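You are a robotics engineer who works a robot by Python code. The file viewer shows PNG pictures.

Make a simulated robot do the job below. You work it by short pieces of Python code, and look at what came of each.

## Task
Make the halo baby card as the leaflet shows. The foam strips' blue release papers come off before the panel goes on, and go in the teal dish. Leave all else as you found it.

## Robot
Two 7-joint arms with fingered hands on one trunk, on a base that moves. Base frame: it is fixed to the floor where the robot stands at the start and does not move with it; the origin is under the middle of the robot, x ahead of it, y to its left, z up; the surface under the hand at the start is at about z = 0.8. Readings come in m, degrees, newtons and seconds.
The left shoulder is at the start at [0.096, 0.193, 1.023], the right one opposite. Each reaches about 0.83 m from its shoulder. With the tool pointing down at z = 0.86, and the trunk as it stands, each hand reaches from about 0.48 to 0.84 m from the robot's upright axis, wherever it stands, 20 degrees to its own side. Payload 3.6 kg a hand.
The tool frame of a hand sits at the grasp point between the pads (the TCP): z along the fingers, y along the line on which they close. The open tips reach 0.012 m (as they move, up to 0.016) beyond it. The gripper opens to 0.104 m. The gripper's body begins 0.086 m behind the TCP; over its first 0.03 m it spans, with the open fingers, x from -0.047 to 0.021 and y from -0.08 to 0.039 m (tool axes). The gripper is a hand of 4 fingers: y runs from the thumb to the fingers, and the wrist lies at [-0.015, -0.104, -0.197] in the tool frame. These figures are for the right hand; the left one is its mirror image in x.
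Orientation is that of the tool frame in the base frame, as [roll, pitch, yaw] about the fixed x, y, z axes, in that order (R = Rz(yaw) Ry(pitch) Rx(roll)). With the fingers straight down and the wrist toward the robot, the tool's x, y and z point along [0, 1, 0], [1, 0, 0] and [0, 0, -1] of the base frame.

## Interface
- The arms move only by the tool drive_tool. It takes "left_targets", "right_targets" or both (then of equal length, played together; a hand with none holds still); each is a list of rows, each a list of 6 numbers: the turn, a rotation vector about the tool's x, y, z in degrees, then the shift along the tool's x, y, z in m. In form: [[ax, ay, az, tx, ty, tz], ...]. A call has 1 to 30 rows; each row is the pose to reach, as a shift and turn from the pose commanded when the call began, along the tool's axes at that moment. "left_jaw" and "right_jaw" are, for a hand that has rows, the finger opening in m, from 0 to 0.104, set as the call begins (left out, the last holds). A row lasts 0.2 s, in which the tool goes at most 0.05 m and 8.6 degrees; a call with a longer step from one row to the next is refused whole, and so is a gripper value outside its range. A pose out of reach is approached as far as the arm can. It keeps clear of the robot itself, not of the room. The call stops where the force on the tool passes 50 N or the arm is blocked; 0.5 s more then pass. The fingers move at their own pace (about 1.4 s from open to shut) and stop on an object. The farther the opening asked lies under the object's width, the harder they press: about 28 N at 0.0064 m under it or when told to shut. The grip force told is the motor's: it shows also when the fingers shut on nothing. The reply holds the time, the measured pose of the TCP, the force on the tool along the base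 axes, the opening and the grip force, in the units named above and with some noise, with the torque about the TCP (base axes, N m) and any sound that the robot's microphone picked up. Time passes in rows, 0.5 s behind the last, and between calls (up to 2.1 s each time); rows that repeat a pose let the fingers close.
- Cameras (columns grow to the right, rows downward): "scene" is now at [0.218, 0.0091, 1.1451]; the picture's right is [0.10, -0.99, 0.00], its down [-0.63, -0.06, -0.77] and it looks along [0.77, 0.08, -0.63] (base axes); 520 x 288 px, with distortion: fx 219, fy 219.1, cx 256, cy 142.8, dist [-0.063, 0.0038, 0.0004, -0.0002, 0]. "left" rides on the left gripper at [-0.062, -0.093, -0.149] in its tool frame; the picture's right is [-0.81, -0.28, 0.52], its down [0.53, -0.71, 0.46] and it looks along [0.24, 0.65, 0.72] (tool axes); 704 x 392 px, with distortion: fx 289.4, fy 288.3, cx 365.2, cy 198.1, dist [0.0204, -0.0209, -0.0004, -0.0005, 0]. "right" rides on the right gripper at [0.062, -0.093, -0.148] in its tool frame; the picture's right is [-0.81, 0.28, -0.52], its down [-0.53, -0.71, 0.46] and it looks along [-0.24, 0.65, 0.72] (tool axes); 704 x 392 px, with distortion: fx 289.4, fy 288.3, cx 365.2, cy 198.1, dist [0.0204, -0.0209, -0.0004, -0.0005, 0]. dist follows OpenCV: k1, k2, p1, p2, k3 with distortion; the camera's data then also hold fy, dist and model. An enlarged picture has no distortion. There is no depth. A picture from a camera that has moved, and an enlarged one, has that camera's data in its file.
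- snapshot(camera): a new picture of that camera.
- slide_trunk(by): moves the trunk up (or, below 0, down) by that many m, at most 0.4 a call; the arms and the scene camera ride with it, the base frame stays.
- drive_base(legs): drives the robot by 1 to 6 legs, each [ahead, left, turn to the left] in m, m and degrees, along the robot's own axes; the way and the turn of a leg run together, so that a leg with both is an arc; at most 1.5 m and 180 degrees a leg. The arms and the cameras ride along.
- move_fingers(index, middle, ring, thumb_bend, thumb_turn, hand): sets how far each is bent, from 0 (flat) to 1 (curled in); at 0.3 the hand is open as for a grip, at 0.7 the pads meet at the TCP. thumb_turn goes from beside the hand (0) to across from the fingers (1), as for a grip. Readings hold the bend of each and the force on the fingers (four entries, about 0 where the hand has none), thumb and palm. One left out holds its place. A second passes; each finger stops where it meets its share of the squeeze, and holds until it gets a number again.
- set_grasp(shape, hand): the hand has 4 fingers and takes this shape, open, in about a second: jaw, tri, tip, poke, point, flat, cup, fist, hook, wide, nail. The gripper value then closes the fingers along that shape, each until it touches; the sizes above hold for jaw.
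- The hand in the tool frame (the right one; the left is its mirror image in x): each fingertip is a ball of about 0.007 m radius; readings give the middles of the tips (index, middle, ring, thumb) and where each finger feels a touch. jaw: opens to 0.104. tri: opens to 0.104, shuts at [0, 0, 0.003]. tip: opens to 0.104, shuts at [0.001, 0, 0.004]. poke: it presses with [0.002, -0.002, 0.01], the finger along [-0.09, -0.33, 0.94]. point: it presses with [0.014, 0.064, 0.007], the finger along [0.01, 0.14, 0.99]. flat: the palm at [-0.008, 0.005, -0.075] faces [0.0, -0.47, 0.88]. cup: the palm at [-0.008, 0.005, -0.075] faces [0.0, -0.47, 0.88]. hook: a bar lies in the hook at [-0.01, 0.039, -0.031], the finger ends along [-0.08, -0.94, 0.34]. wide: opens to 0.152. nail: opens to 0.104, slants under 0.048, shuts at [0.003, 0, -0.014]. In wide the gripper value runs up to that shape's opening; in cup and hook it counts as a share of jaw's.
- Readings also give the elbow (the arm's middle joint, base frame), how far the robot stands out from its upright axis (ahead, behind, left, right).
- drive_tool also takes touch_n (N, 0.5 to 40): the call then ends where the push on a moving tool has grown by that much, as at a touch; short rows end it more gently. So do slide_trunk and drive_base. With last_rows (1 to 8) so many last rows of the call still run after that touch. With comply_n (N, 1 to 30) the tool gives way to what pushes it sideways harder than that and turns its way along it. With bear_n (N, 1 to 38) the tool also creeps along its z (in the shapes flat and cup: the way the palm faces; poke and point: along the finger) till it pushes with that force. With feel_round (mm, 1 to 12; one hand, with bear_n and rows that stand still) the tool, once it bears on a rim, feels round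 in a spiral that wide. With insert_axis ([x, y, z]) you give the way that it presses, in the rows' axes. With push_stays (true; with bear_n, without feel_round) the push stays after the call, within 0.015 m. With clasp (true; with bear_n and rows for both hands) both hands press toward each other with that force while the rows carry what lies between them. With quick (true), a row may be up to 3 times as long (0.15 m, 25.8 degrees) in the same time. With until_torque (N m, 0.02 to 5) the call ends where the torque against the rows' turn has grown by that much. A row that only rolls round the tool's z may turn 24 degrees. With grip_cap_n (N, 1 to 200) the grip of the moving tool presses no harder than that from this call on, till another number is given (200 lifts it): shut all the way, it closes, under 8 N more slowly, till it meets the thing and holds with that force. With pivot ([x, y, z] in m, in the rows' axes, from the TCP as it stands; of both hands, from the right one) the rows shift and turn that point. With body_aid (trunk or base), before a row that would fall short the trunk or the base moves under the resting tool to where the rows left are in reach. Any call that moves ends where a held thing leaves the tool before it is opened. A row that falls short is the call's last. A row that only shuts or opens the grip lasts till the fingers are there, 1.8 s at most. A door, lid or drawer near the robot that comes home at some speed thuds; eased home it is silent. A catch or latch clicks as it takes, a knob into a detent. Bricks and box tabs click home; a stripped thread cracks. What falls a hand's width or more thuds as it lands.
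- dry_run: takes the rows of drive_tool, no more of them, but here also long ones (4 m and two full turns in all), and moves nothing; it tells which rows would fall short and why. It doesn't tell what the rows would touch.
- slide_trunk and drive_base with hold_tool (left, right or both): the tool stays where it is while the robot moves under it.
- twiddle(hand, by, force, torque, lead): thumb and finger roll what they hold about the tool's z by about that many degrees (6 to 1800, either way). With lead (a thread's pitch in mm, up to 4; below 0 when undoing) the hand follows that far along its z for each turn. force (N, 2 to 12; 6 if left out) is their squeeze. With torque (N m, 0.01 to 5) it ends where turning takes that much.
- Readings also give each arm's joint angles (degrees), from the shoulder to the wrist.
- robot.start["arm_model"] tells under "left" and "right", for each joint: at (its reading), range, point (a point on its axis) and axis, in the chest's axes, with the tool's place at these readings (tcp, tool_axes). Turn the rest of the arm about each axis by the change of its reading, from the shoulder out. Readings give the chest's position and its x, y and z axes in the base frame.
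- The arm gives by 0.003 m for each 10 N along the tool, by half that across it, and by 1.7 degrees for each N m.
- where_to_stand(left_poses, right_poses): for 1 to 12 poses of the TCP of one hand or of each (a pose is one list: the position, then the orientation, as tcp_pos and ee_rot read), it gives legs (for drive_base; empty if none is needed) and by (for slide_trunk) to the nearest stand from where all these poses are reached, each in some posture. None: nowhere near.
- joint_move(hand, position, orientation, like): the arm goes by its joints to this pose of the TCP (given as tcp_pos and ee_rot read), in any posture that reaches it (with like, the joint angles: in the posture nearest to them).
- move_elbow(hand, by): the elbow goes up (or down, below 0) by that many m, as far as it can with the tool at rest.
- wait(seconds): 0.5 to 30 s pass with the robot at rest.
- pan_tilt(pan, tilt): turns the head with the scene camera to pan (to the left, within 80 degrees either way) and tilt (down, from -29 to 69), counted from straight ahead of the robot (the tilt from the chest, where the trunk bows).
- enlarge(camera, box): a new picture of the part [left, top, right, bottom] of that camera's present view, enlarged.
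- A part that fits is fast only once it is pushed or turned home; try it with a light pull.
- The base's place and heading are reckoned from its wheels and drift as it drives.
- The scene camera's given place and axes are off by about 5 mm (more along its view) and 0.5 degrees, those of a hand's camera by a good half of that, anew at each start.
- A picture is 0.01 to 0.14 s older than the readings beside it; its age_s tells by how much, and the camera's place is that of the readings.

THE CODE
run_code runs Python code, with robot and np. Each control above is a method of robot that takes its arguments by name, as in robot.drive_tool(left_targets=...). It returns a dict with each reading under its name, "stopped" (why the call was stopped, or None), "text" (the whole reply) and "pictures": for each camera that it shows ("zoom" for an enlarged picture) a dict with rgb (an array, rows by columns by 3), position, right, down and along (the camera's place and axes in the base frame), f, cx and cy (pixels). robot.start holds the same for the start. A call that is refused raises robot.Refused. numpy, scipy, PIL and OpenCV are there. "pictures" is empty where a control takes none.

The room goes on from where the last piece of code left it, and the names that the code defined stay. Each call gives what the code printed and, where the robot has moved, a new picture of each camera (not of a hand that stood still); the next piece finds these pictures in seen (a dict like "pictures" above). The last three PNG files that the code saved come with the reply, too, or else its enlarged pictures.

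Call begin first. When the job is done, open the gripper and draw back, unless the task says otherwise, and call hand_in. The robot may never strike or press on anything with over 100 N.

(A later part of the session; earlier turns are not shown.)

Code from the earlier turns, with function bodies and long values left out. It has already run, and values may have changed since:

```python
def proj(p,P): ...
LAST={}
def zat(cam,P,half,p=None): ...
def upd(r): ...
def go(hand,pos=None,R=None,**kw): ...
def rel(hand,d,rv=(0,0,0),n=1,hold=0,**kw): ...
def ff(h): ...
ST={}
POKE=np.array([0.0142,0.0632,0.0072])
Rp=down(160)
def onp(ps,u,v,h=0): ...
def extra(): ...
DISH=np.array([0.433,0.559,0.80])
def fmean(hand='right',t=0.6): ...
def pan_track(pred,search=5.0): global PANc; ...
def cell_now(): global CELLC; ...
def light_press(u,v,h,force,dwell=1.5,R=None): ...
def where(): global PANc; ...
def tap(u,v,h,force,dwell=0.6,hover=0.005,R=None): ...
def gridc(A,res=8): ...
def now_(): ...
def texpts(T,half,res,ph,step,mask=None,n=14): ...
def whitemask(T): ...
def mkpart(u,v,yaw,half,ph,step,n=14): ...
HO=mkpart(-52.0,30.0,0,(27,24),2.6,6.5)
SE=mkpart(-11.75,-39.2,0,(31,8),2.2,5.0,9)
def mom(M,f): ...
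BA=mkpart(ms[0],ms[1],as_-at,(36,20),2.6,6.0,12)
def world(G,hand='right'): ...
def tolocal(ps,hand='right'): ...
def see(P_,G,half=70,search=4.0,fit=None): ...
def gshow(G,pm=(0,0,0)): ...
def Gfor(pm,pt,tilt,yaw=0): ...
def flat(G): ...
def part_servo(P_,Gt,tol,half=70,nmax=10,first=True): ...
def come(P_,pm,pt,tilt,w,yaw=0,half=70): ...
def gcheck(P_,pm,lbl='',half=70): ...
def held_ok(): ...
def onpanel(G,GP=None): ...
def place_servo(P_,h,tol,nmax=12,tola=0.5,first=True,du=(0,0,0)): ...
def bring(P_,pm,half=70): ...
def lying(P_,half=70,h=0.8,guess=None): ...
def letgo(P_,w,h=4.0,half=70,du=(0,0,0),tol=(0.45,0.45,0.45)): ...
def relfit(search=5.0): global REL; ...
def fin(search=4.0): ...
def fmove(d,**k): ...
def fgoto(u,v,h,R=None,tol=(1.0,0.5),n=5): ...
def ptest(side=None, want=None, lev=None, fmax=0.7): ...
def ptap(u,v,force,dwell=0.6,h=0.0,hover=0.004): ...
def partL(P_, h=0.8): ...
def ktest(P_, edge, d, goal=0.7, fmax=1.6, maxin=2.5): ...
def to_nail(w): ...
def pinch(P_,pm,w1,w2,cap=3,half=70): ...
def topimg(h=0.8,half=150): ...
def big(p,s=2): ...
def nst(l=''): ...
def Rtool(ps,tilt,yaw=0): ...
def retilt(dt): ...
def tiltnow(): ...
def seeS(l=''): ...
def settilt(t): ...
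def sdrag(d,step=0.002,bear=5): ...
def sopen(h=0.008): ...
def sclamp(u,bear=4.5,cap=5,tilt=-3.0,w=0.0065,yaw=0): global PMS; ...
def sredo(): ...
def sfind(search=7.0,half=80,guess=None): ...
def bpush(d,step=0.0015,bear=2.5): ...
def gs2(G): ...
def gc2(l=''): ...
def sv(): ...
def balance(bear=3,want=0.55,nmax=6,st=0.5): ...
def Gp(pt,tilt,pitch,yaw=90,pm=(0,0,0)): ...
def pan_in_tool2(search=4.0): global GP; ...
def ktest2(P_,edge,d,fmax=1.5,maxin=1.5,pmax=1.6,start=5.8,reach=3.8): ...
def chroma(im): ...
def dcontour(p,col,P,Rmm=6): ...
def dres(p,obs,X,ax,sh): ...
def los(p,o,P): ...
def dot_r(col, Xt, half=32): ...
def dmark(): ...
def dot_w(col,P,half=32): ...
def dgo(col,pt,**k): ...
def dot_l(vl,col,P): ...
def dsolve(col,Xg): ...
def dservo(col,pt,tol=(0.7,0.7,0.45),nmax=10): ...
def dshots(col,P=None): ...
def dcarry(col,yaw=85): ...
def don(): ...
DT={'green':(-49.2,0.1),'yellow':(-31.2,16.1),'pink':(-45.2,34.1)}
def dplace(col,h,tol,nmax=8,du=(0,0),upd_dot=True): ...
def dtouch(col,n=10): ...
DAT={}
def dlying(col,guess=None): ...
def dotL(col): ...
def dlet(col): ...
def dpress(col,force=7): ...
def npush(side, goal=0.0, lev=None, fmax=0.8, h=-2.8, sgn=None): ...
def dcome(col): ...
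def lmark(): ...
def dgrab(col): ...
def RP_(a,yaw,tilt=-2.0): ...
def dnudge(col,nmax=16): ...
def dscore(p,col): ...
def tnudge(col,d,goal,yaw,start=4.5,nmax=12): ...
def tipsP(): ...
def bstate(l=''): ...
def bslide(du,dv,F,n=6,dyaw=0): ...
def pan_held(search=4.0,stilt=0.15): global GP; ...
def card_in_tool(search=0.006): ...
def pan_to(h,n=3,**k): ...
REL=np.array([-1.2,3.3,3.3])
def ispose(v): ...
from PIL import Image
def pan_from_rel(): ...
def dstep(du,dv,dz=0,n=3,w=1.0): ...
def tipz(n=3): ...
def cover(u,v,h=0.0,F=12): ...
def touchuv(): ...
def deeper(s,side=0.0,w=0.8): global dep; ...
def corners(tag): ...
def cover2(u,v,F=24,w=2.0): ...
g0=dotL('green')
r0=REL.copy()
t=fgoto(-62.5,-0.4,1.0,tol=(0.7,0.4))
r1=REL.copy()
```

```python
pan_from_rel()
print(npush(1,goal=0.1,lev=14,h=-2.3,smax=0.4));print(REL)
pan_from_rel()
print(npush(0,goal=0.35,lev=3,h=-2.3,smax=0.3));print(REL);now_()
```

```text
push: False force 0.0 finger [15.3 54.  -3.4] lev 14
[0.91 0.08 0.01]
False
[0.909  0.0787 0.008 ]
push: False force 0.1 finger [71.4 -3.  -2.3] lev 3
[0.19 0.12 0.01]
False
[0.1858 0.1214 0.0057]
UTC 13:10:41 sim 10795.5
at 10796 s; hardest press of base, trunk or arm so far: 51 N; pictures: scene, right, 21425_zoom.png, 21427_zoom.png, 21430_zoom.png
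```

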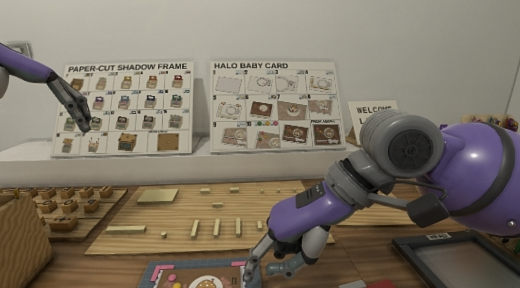

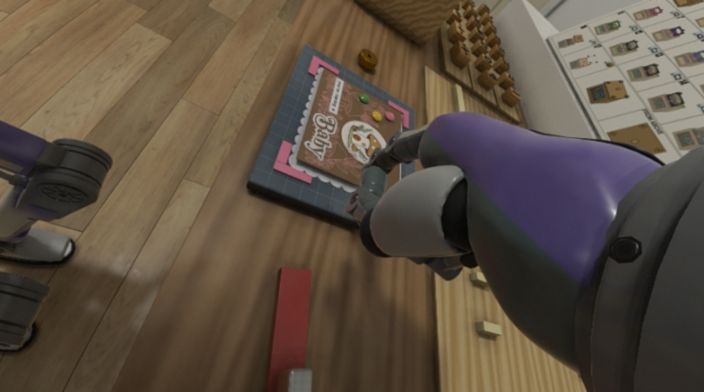

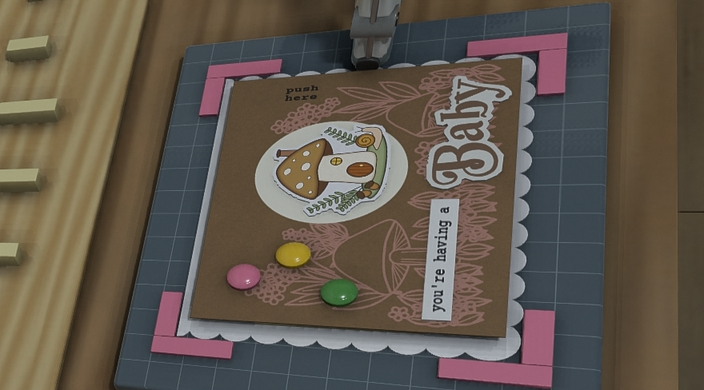

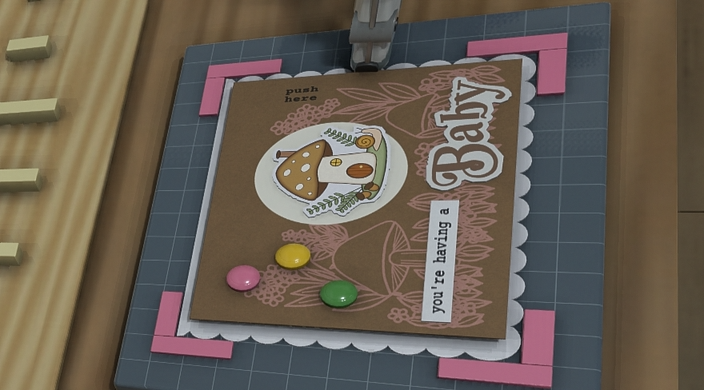

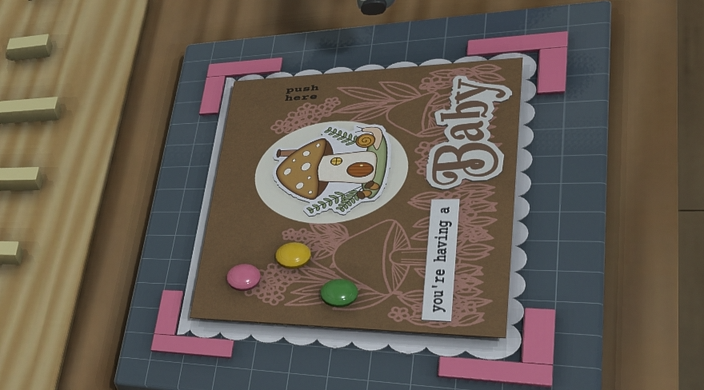

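```python
pan_from_rel()
go('right',onp(ST['panw'],40,-20,25)-Rp@POKE,Rp,step=0.025);print(fin(4.0))
def taps(pts,depth=9.0):
    a=ST['panw'];u0,v0=pts[0]
    go('right',onp(a,u0,v0,9)-Rp@POKE,Rp,step=0.025)
    rows=[]
    for i,(u,v) in enumerate(pts):
        seq=([9] if i else [])+[2,-3,-depth,-depth,-depth,-depth,-3,2,9]
        for h in seq:
            du=0.08*max(0,-h)
            d=Rp.T@(a[1]@np.array([u-u0+du,v-v0,h-9]))*0.001;rows.append([0,0,0]+list(map(float,d)))
    upd(robot.drive_tool(right_targets=rows));x=extra()
    if x or LAST.get('stopped'): print(x,LAST.get('stopped'))
def sweep(P):
    for i in range(0,len(P),3): taps(P[i:i+3])
    fmove([0,0,8],n=1);relfit();print(P[0],P[-1],REL.round(2));pan_from_rel()
US=[54,40.5,27,13.5,0,-13.5,-27,-40.5,-53]
sweep([(u,-40) for u in US]);now_()
```

```text
right t=10799.0 pos=[0.347, -0.0764, 0.8478] rot=[-179.7, 0.0, 159.9] F=[-0.8, -0.8, -0.7] w=0.0959 gf=0.0 ff=[0.1, 0.0, 0.0, 0.0, 0.0, 0.1]
   err [-0.0002  0.0029  0.001 ]
[ 38.5655 -21.2453  26.4337]
(54, -40) (-53, -40) [1.16 0.43 0.66]
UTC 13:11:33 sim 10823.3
at 10824 s; hardest press of base, trunk or arm so far: 51 N; pictures: scene, right, 21433_zoom.png, 21441_zoom.png
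```

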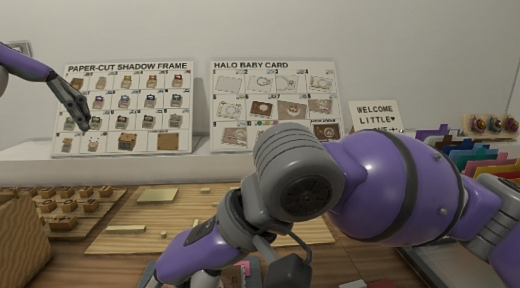

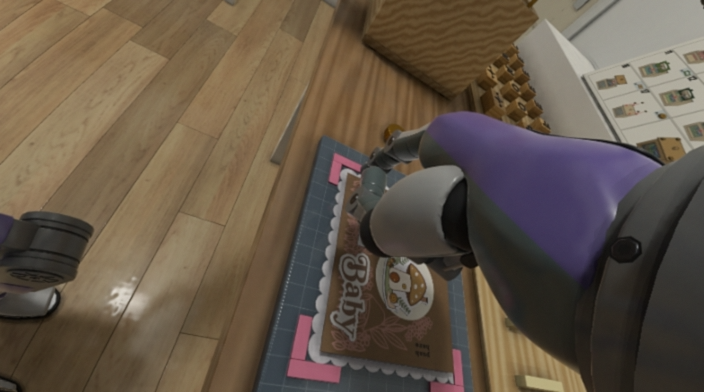

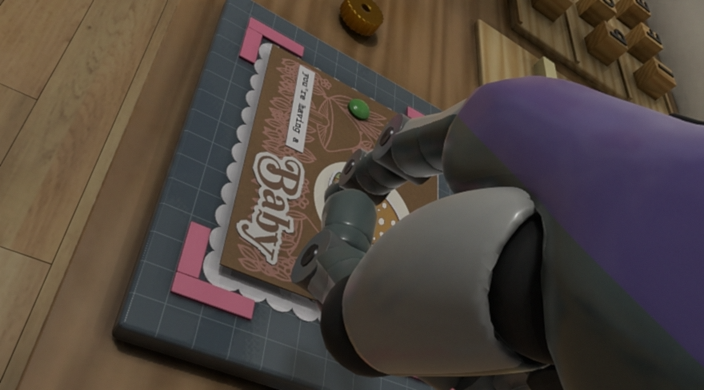

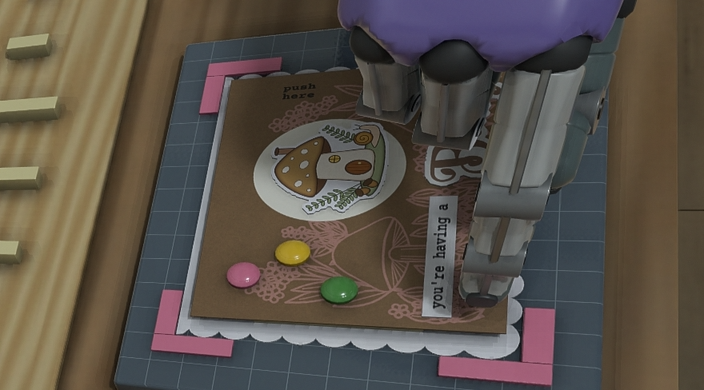

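```python
KD=0.03
def taps(pts,depth=9.0):
    a=ST['panw'];u0,v0=pts[0]
    go('right',onp(a,u0,v0,10)-Rp@POKE,Rp,step=0.025)
    rows=[]
    for i,(u,v) in enumerate(pts):
        seq=([10] if i else [])+[2,-3,-depth,-depth,-depth,-depth,-3,2,10]
        for h in seq:
            du=KD*max(0,-h)
            d=Rp.T@(a[1]@np.array([u-u0+du,v-v0,h-10]))*0.001;rows.append([0,0,0]+list(map(float,d)))
    upd(robot.drive_tool(right_targets=rows));x=extra()
    if x or LAST.get('stopped'): print(x,LAST.get('stopped'))
def ok(u,v): return all(np.hypot(u-d[0],v-d[1])>13.5 for d in DAT.values()) and np.hypot(u-52,v-22)>10
for j,v in enumerate([-28,-14]):
    P=[(u,v) for u in (US[::-1] if j%2==0 else US) if ok(u,v)];sweep(P)
now_()
```

```text
(-53, -28) (54, -28) [-0.41  1.35  0.07]
(54, -14) (-53, -14) [ 1.35  1.24 -1.08]
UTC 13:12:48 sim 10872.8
at 10873 s; hardest press of base, trunk or arm so far: 51 N; pictures: scene, right, 21450_zoom.png, 21458_zoom.png
```

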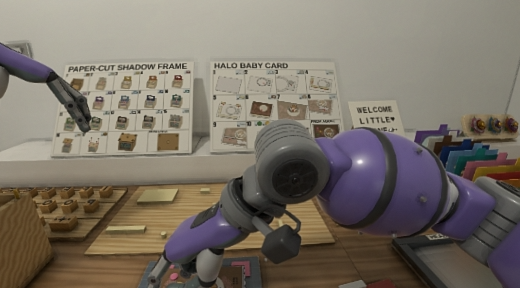

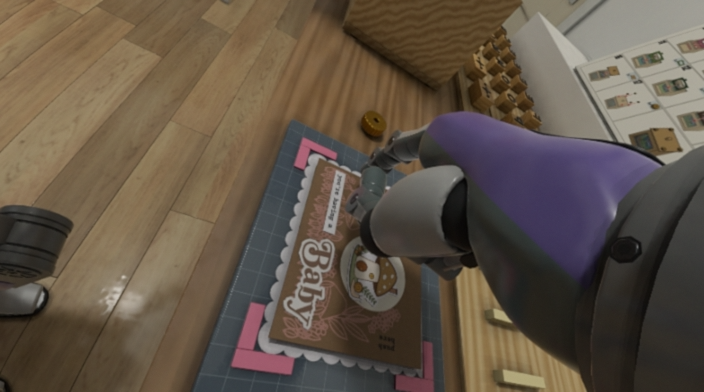

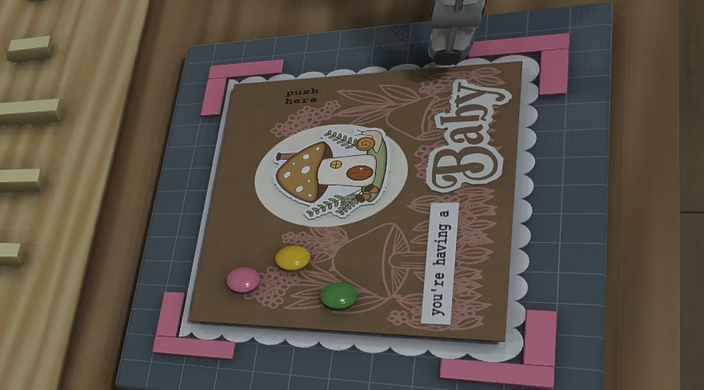

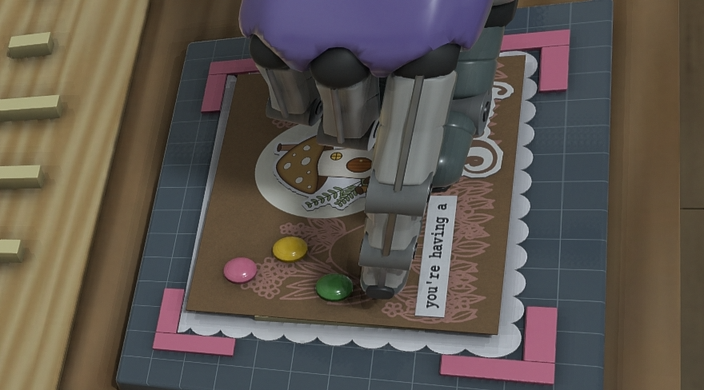

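```python
for j,v in enumerate([0,14,27,40]):
    P=[(u,v) for u in (US[::-1] if j%2==0 else US) if ok(u,v)];sweep(P)
    if np.abs(REL[:2]).max()>2.6 or abs(REL[2])>2: break
print(v);now_()
```

```text
right t=10876.3 pos=[0.3755, -0.0159, 0.8337] rot=[180.0, 0.2, 159.6] F=[0.7, 0.5, 0.6] w=0.0957 gf=0.1 ff=[0.0, 0.1, 0.0, 0.0, 0.1, 0.0]
   err [-0.0015  0.0009  0.0027]
(-27, 0) (54, 0) [ 2.36  1.34 -1.3 ]
(40.5, 14) (-53, 14) [ 1.73  1.52 -1.24]
(-13.5, 27) (40.5, 27) [ 0.98  1.59 -0.96]
(54, 40) (-27, 40) [-0.13  1.77 -1.04]
40
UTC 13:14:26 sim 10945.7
at 10946 s; hardest press of base, trunk or arm so far: 51 N; pictures: scene, right, 21473_zoom.png, 21479_zoom.png, 21487_zoom.png
```

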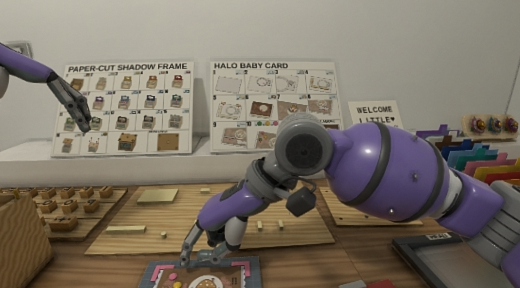

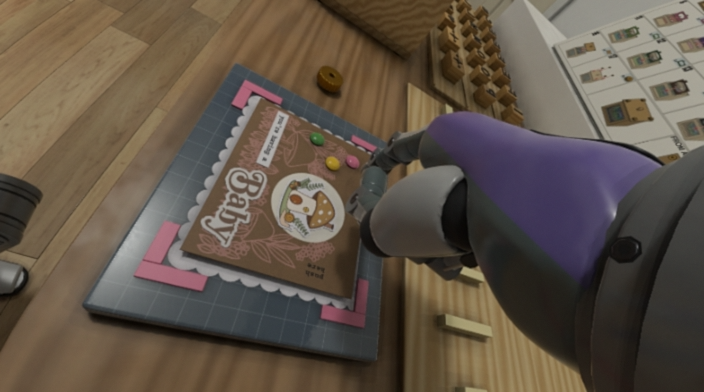

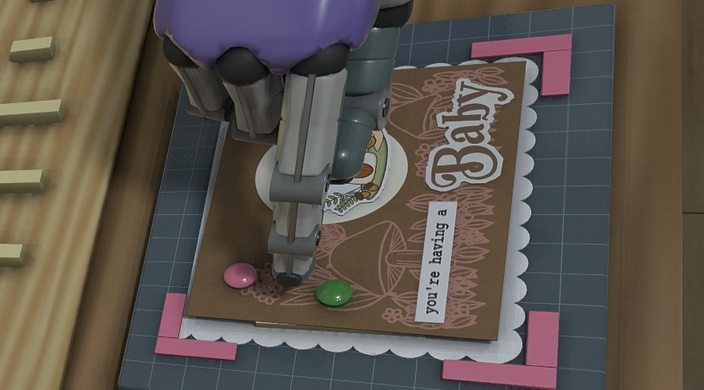

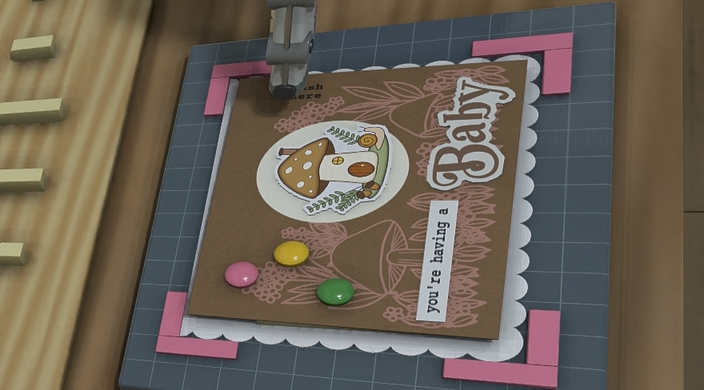

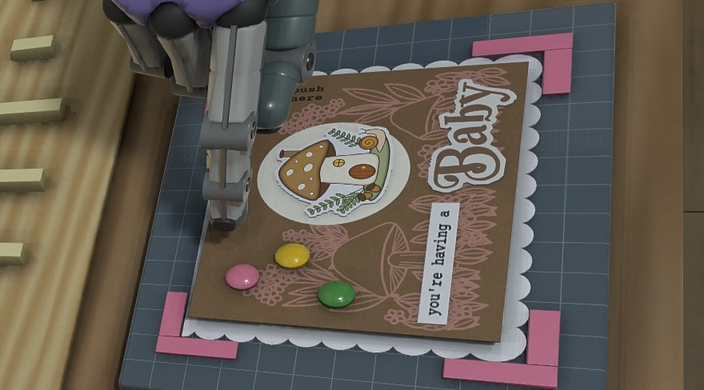

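```python
pan_from_rel()
print(npush(1,goal=0.1,lev=-30,h=-2.3,smax=0.5));print(REL);now_()
```

```text
push: False force 0.0 finger [-30.3  53.6  -1.9] lev -30
[ 0.27  0.24 -0.74]
False
[ 0.2664  0.239  -0.7371]
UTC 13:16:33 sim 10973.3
at 10974 s; hardest press of base, trunk or arm so far: 51 N; pictures: scene, right, 21510_zoom.png, 21512_zoom.png, 21515_zoom.png
```

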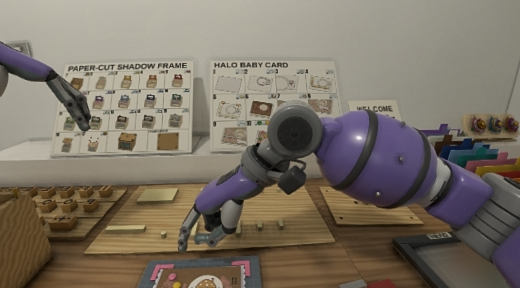

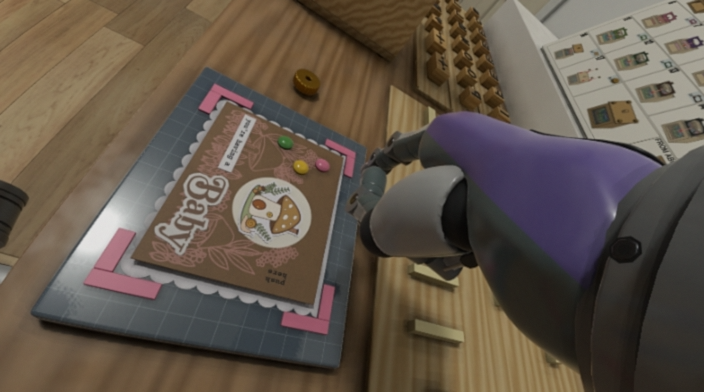

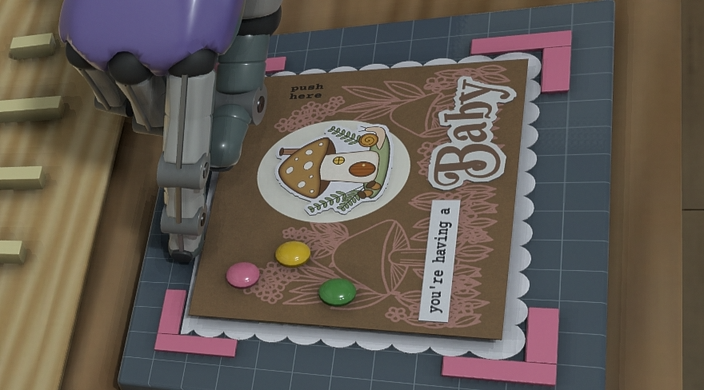

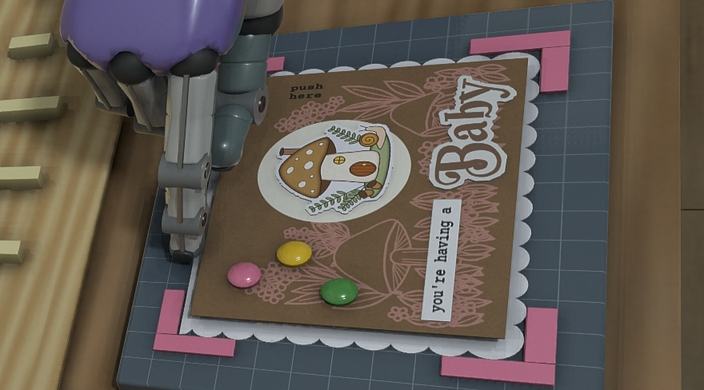

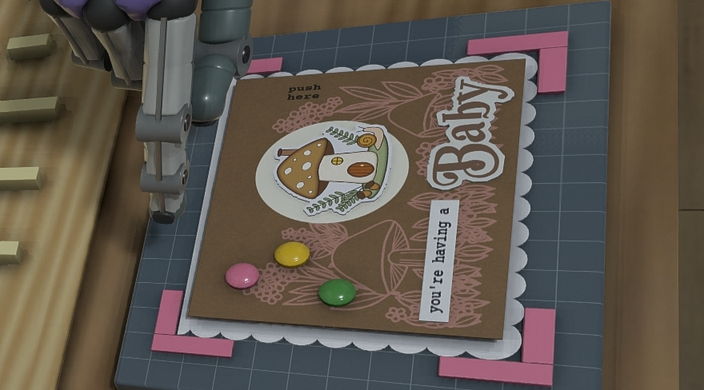

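```python
pan_from_rel()
go('right',onp(ST['panw'],-8,-14,22)-Rp@POKE,Rp,step=0.025)
t=fgoto(-8,-14.5,2.0,tol=(1.0,0.8));print(t)
dep=0;f=deeper(8,-0.5,w=0.5)
for k in range(9):
    if f[2]>41: break
    s=min(7,max(1.5,(43-f[2])*0.6));f=deeper(s,-0.05*s+0.2*f[1],w=0.5);print(ff('right'))
f=fmean('right',4.0);print(f,extra());relfit();print(REL)
D=dep
for k in range(4): deeper(-D/4,0.02*D/4+0.2*LAST['right_mean force'][1],w=0.5)
fmove([0,0,6],n=2);fmove([0,0,20],n=1);relfit();print(REL);now_()
```

```text
right t=10977.1 pos=[0.3577, -0.0339, 0.8469] rot=[179.9, 0.1, 160.0] F=[-0.2, -0.9, -0.8] w=0.0958 gf=0.0 ff=[0.0, 0.0, 0.0, 0.1, 0.0, 0.1]
   err [-0.0018 -0.0015  0.0026]
[ -7.812  -14.4276   2.3465]
d 8 F [ 0.4 -1.1  6.7] tip [ -8.7 -15.7   6.8]
d 15 F [-1.6 -4.9 16.5] tip [ -8.9 -14.9   5.9]
[16.4  0.1  0.   0.   0.   0. ]
d 22 F [-2.2 -5.9 25.2] tip [ -9.6 -14.8   4.8]
[25.1  0.1  0.   0.   0.1  0. ]
d 29 F [-1.4 -3.6 31. ] tip [-10.3 -13.1   5.4]
[31.   0.   0.1  0.   0.1  0. ]
d 36 F [-0.7 -1.7 40.9] tip [ -8.9 -13.5   5.8]
[40.7  0.   0.   0.   0.   0. ]
d 37.5 F [ 0.4 -0.2 41. ] tip [ -8.7 -13.9   5.8]
[40.8  0.   0.   0.   0.   0.1]
d 39.0 F [-1.5 -1.4 41.8] tip [-10.4 -13.2   5.8]
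[41.9  0.1  0.1  0.   0.   0. ]
[-1.46 -1.95 41.81] []
[-0.8412  0.5698 -0.814 ]
d 29.25 F [-1.5  3.1 31.8] tip [-10.1 -13.3   6.8]
d 19.5 F [ 2.   6.9 21.2] tip [ -9.5 -13.8   7.2]
d 9.75 F [ 0.3  2.6 12.7] tip [ -2.9 -15.3   6.3]
Traceback (most recent call last):
  File "code516", line 10, in <module>
    for k in range(4): deeper(-D/4,0.02*D/4+0.2*LAST['right_mean force'][1],w=0.5)
                       ~~~~~~^^^^^^^^^^^^^^^^^^^^^^^^^^^^^^^^^^^^^^^^^^^^^^^^^^^^^
  File "code505", line 10, in deeper
    dep+=s;rel('right',[0,side*0.001,-s/1000],n=max(2,int(abs(s)/1.5)));f=fmean('right',w);print('d',dep,'F',f.round(1),'tip',touchuv(),*extra());return f
                                                                                                                              ~~~~~~~^^
  File "code505", line 5, in touchuv
    c,Rq=pose('right');tp=LAST['right_touch'];a=ST['panw']
                          ~~~~^^^^^^^^^^^^^^^
KeyError: 'right_touch'
at 11014 s; hardest press of base, trunk or arm so far: 51 N; pictures: scene, right, 21521_zoom.png, 21523_zoom.png, 21539_zoom.png
```

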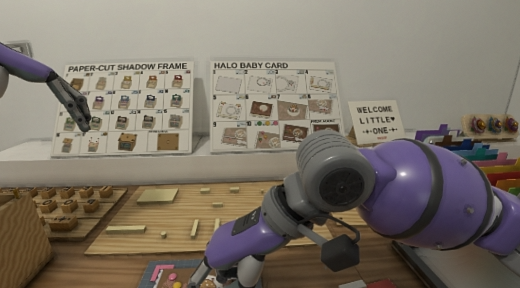

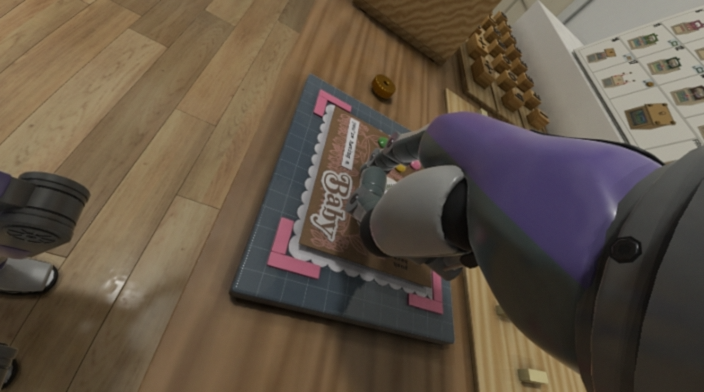

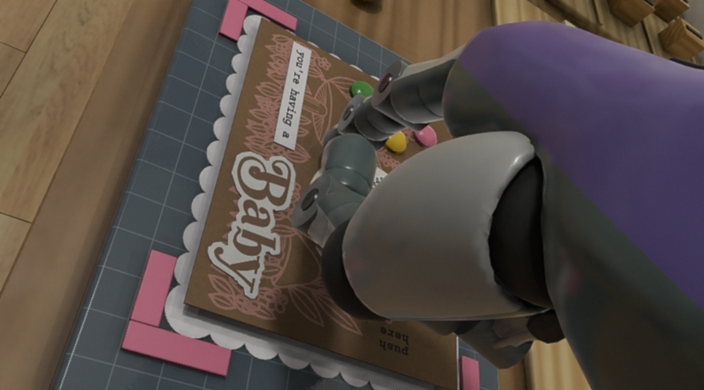

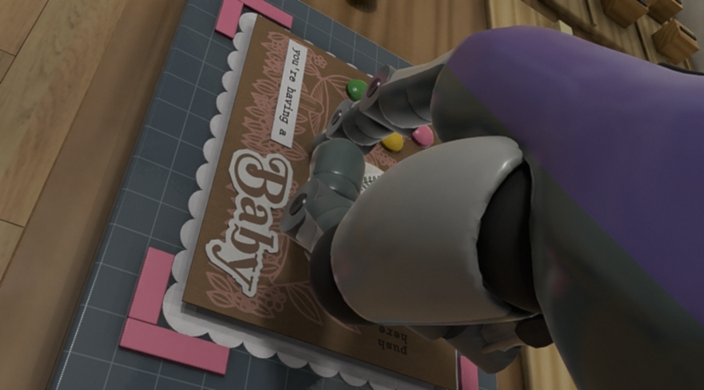

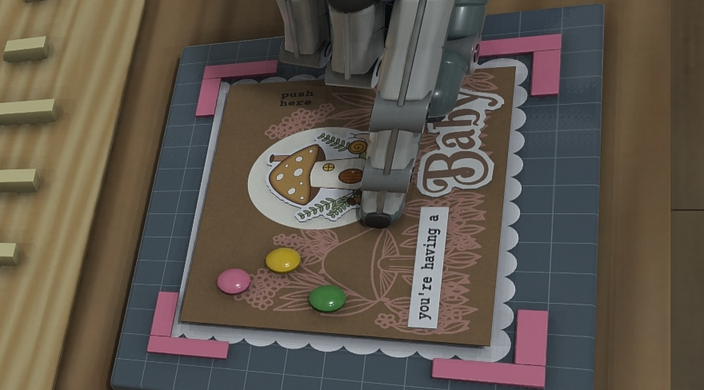

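```python
fmove([0,0,6],n=2);fmove([0,0,20],n=1);relfit();print(REL);relfit();print(REL,ST['nc'],ST['cardL'][0])
```

```text
[-0.0727  0.511  -0.8321]
[-0.1179  0.6118 -0.7637] 18 [0.3801 0.0214 0.8104]
at 11019 s; hardest press of base, trunk or arm so far: 51 N; pictures: scene, right, 21551_zoom.png, 21552_zoom.png
```

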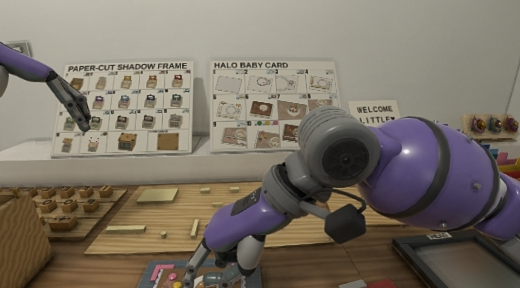

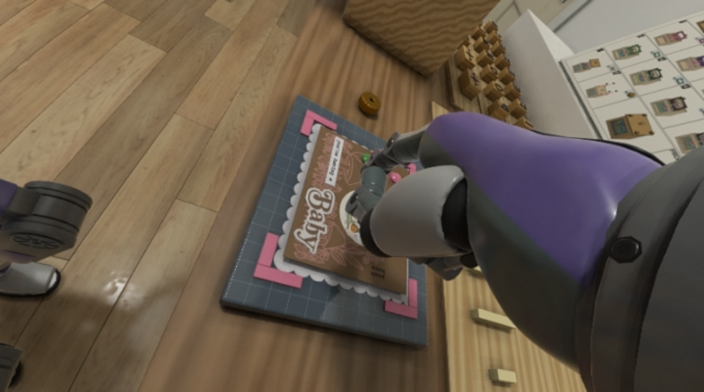

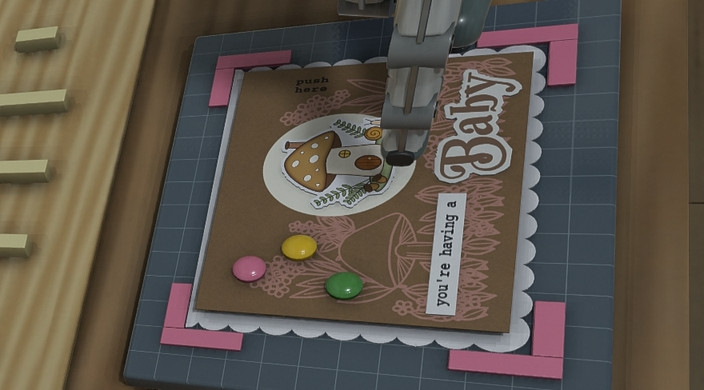

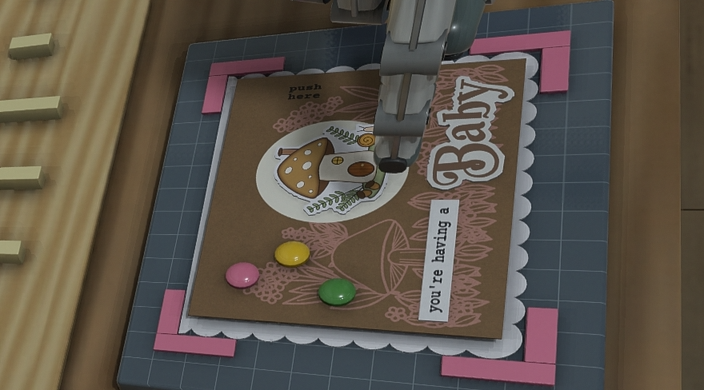

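```python
pan_from_rel();r0=REL.copy()
print(npush(1,goal=-0.5,lev=-33,h=-2.3,smax=0.4));print(r0,'->',REL);now_()
```

```text
right t=11023.1 pos=[0.4386, -0.015, 0.85] rot=[-179.8, -0.2, 160.3] F=[0.2, 0.4, 0.4] w=0.0 gf=0.2 ff=[0.0, 0.0, 0.0, 0.0, 0.1, 0.1]
   err [0.0018 0.0027 0.0022]
push: False force 0.1 finger [-33.8  53.9  -2.1] lev -33
[ 0.45 -0.65 -0.2 ]
False
[-0.1179  0.6118 -0.7637] -> [ 0.4498 -0.6502 -0.1975]
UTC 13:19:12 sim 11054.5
at 11055 s; hardest press of base, trunk or arm so far: 51 N; pictures: scene, right, 21587_zoom.png, 21589_zoom.png, 21592_zoom.png
```

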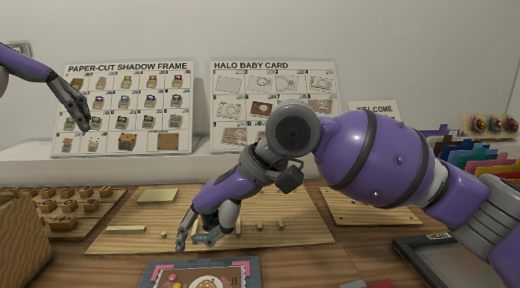

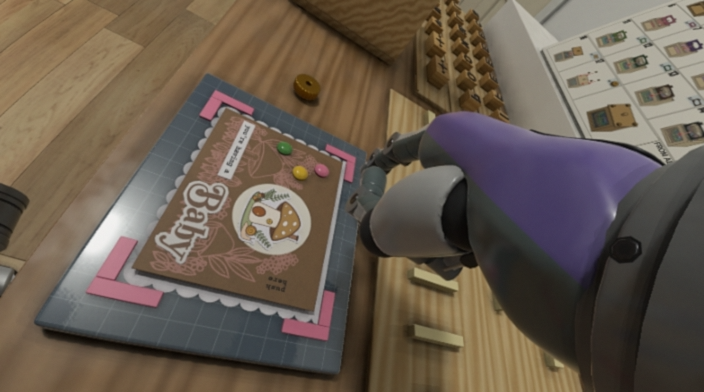

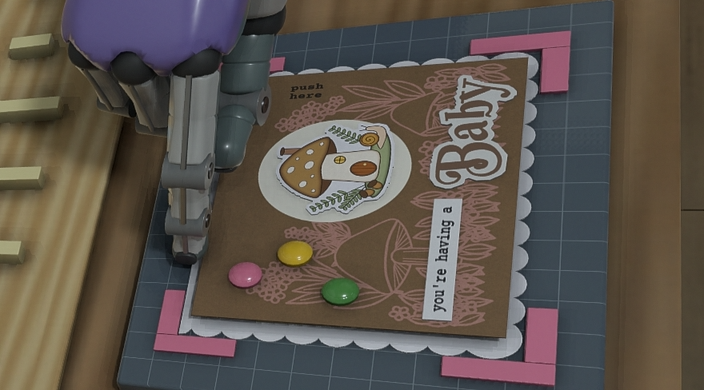

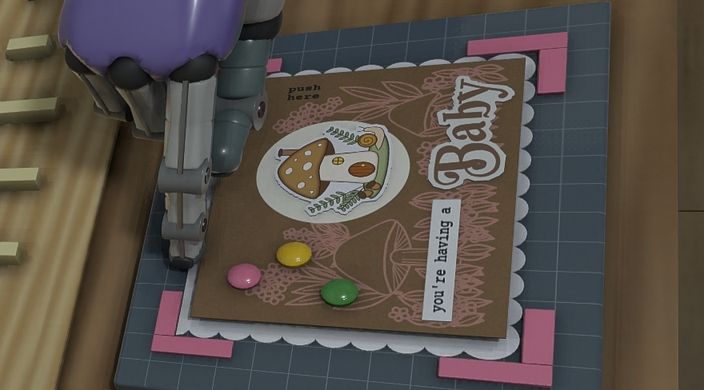

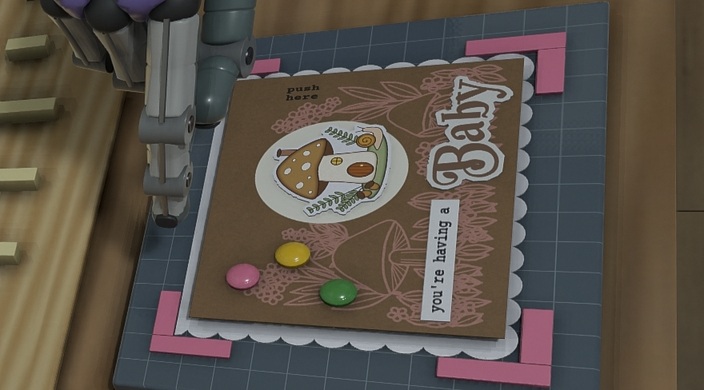

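```python
pan_from_rel()
go('right',onp(ST['panw'],-10,-14,24)-Rp@POKE,Rp,step=0.025);print(fin(4.0))
cover(-10,-14,F=14)
fmove([0,0,20],n=2);rel('right',[0.0,-0.08,0.02],n=4)
relfit();print(REL);relfit();print(REL,ST['nc']);now_()
```

```text
right t=11058.4 pos=[0.3617, -0.0291, 0.8494] rot=[179.9, 0.2, 160.0] F=[0.7, -0.2, 0.1] w=0.0 gf=0.1 ff=[0.0, 0.0, 0.1, 0.0, 0.1, 0.0]
   err [0.003  0.0015 0.0011]
[-10.8998 -12.976   25.9456]
(-10, -14) z 815.53 at 6.8 N F [-0.8  0.1 13.9] REL [ 0.28 -0.58 -0.21]
[ 0.4228 -0.4804 -0.1119]
[ 0.4098 -0.4884 -0.1369] 9
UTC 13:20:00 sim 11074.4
at 11076 s; hardest press of base, trunk or arm so far: 51 N; pictures: scene, right, 21604_zoom.png, 21610_zoom.png, 21611_zoom.png
```

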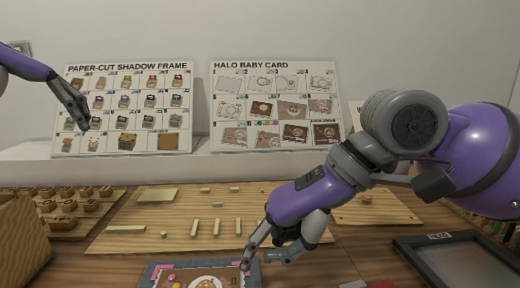

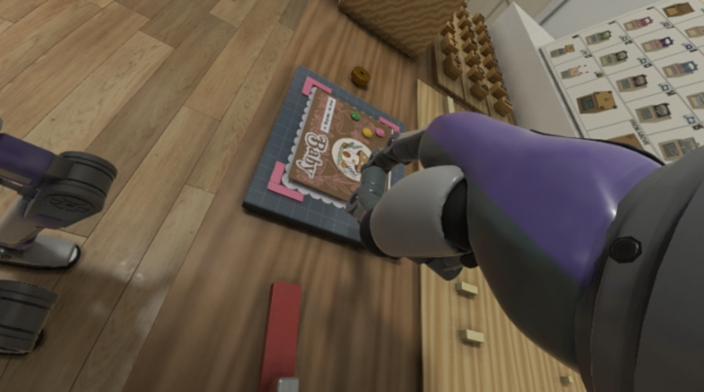

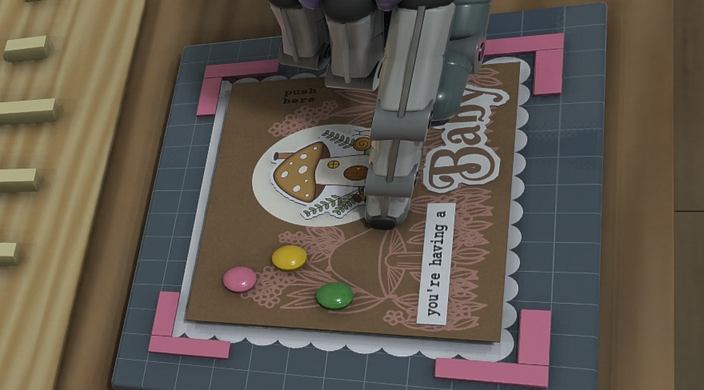

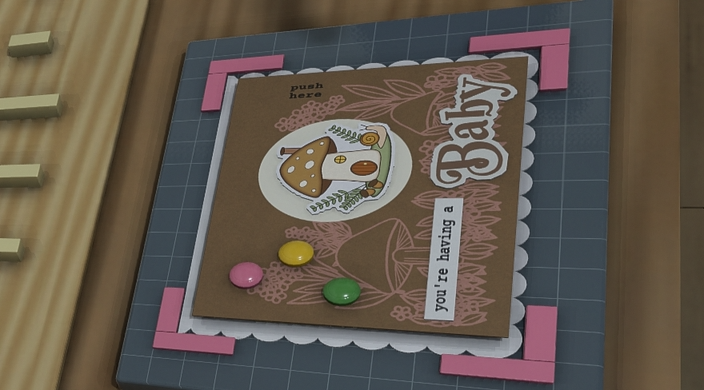

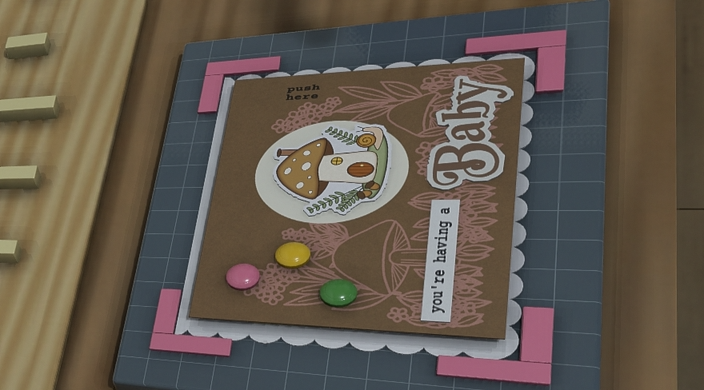

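```python
rel('right',[0.02,-0.05,0.09],n=6);print(extra())
upd(robot.set_grasp(shape='jaw',hand='right'));print(extra())
upd(robot.drive_tool(right_targets=[[0,0,0,0,0,0]]*3,right_jaw=0.1));print(LAST['right_grip_width'],LAST['left_grip_width'],LAST['right_tcp_pos'],LAST['left_tcp_pos'])
relfit();print(REL)
print([(n,(partL(P)-P['tgt']).round(1)) for n,P in (('house',HO),('baby',BA),('sent',SE))])
print([(c,(dotL(c)-DT[c]).round(1)) for c in DT])
p=zat('left',onp(ST['cardw'],0,0,3),120);Image.fromarray(p['rgb']).resize((1408,784)).save('a0.png')
upd(robot.pan_tilt(pan=55,tilt=10));p=robot.snapshot(camera='scene')['pictures']['scene'];Image.fromarray(p['rgb']).resize((1040,576)).save('a1.png');print(proj(p,np.array(DISH)));now_()
```

```text
[]
[]
0.1009 0.0964 [0.3776, -0.1631, 0.9644] [0.5018, 0.2391, 1.0403]
[ 0.4194 -0.4983 -0.121 ]
[('house', array([ 0.1, -0.3, -0.1])), ('baby', array([-0.7, -0.7,  0.7])), ('sent', array([-0.6, -0.2,  0.4]))]
[('green', array([-0.1, -0.4])), ('yellow', array([-1.5,  0.5])), ('pink', array([ 1.3, -1.5]))]
[250.6714 220.077 ]
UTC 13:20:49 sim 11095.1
at 11096 s; hardest press of base, trunk or arm so far: 51 N; pictures: scene, right, a0.png, a1.png
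```

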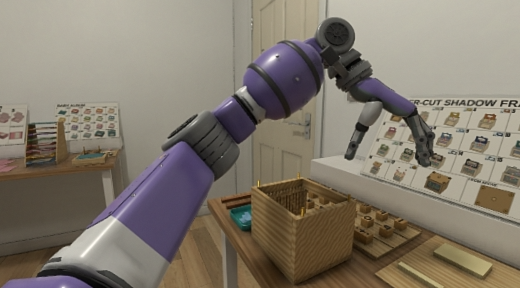

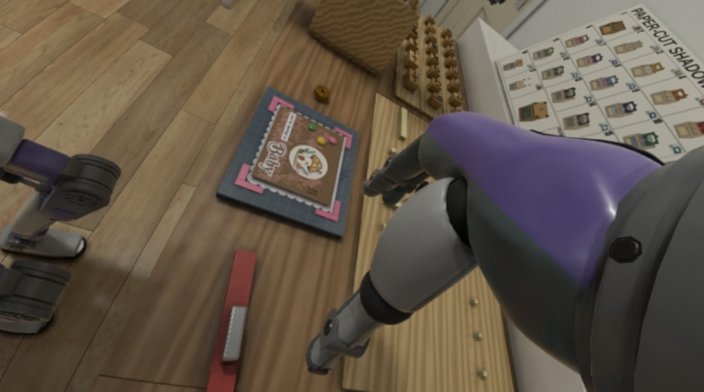

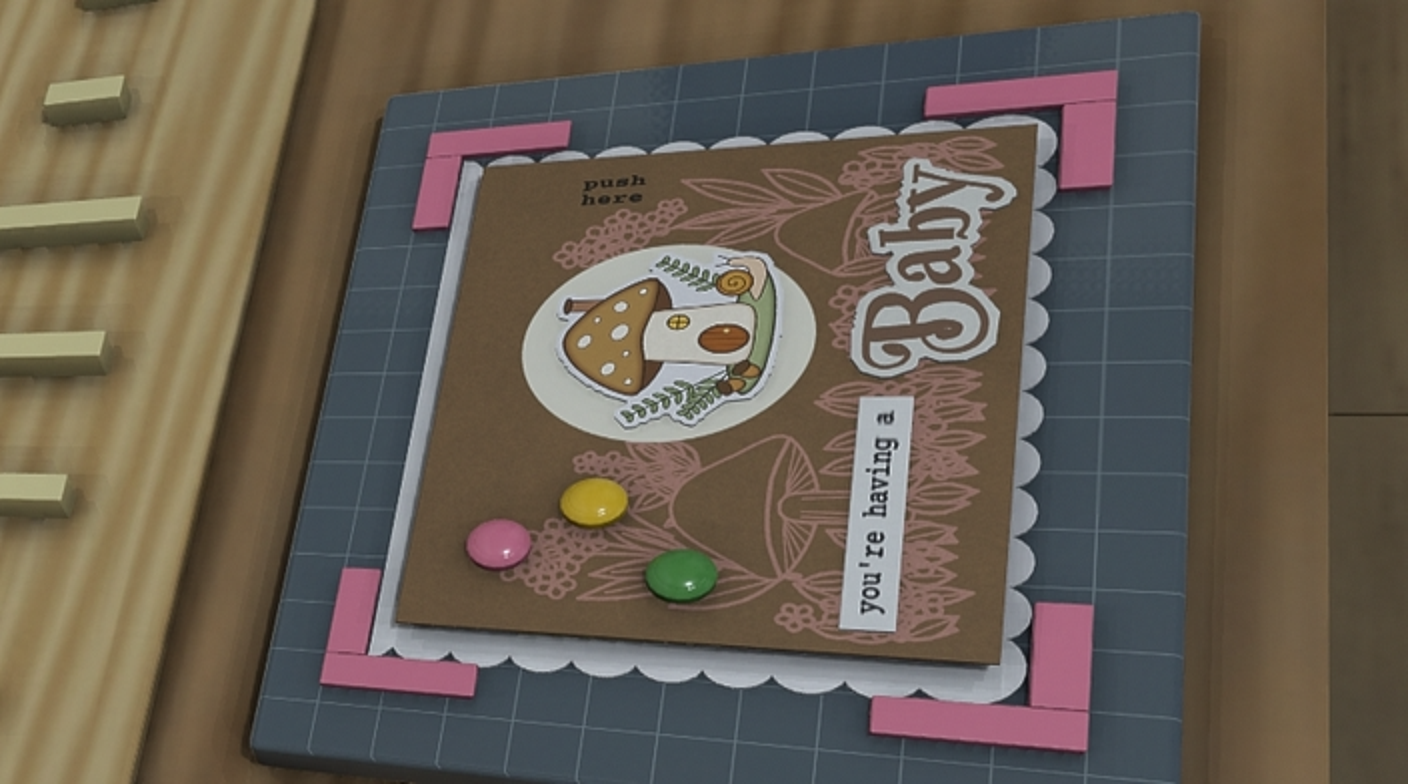

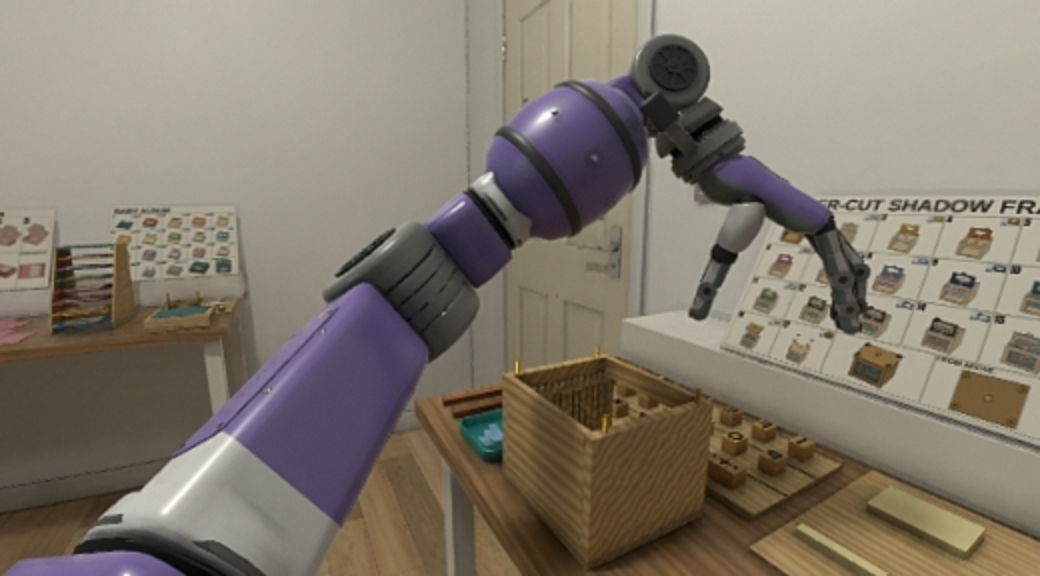

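Request:
hand_in()

```text
Handed in.
```

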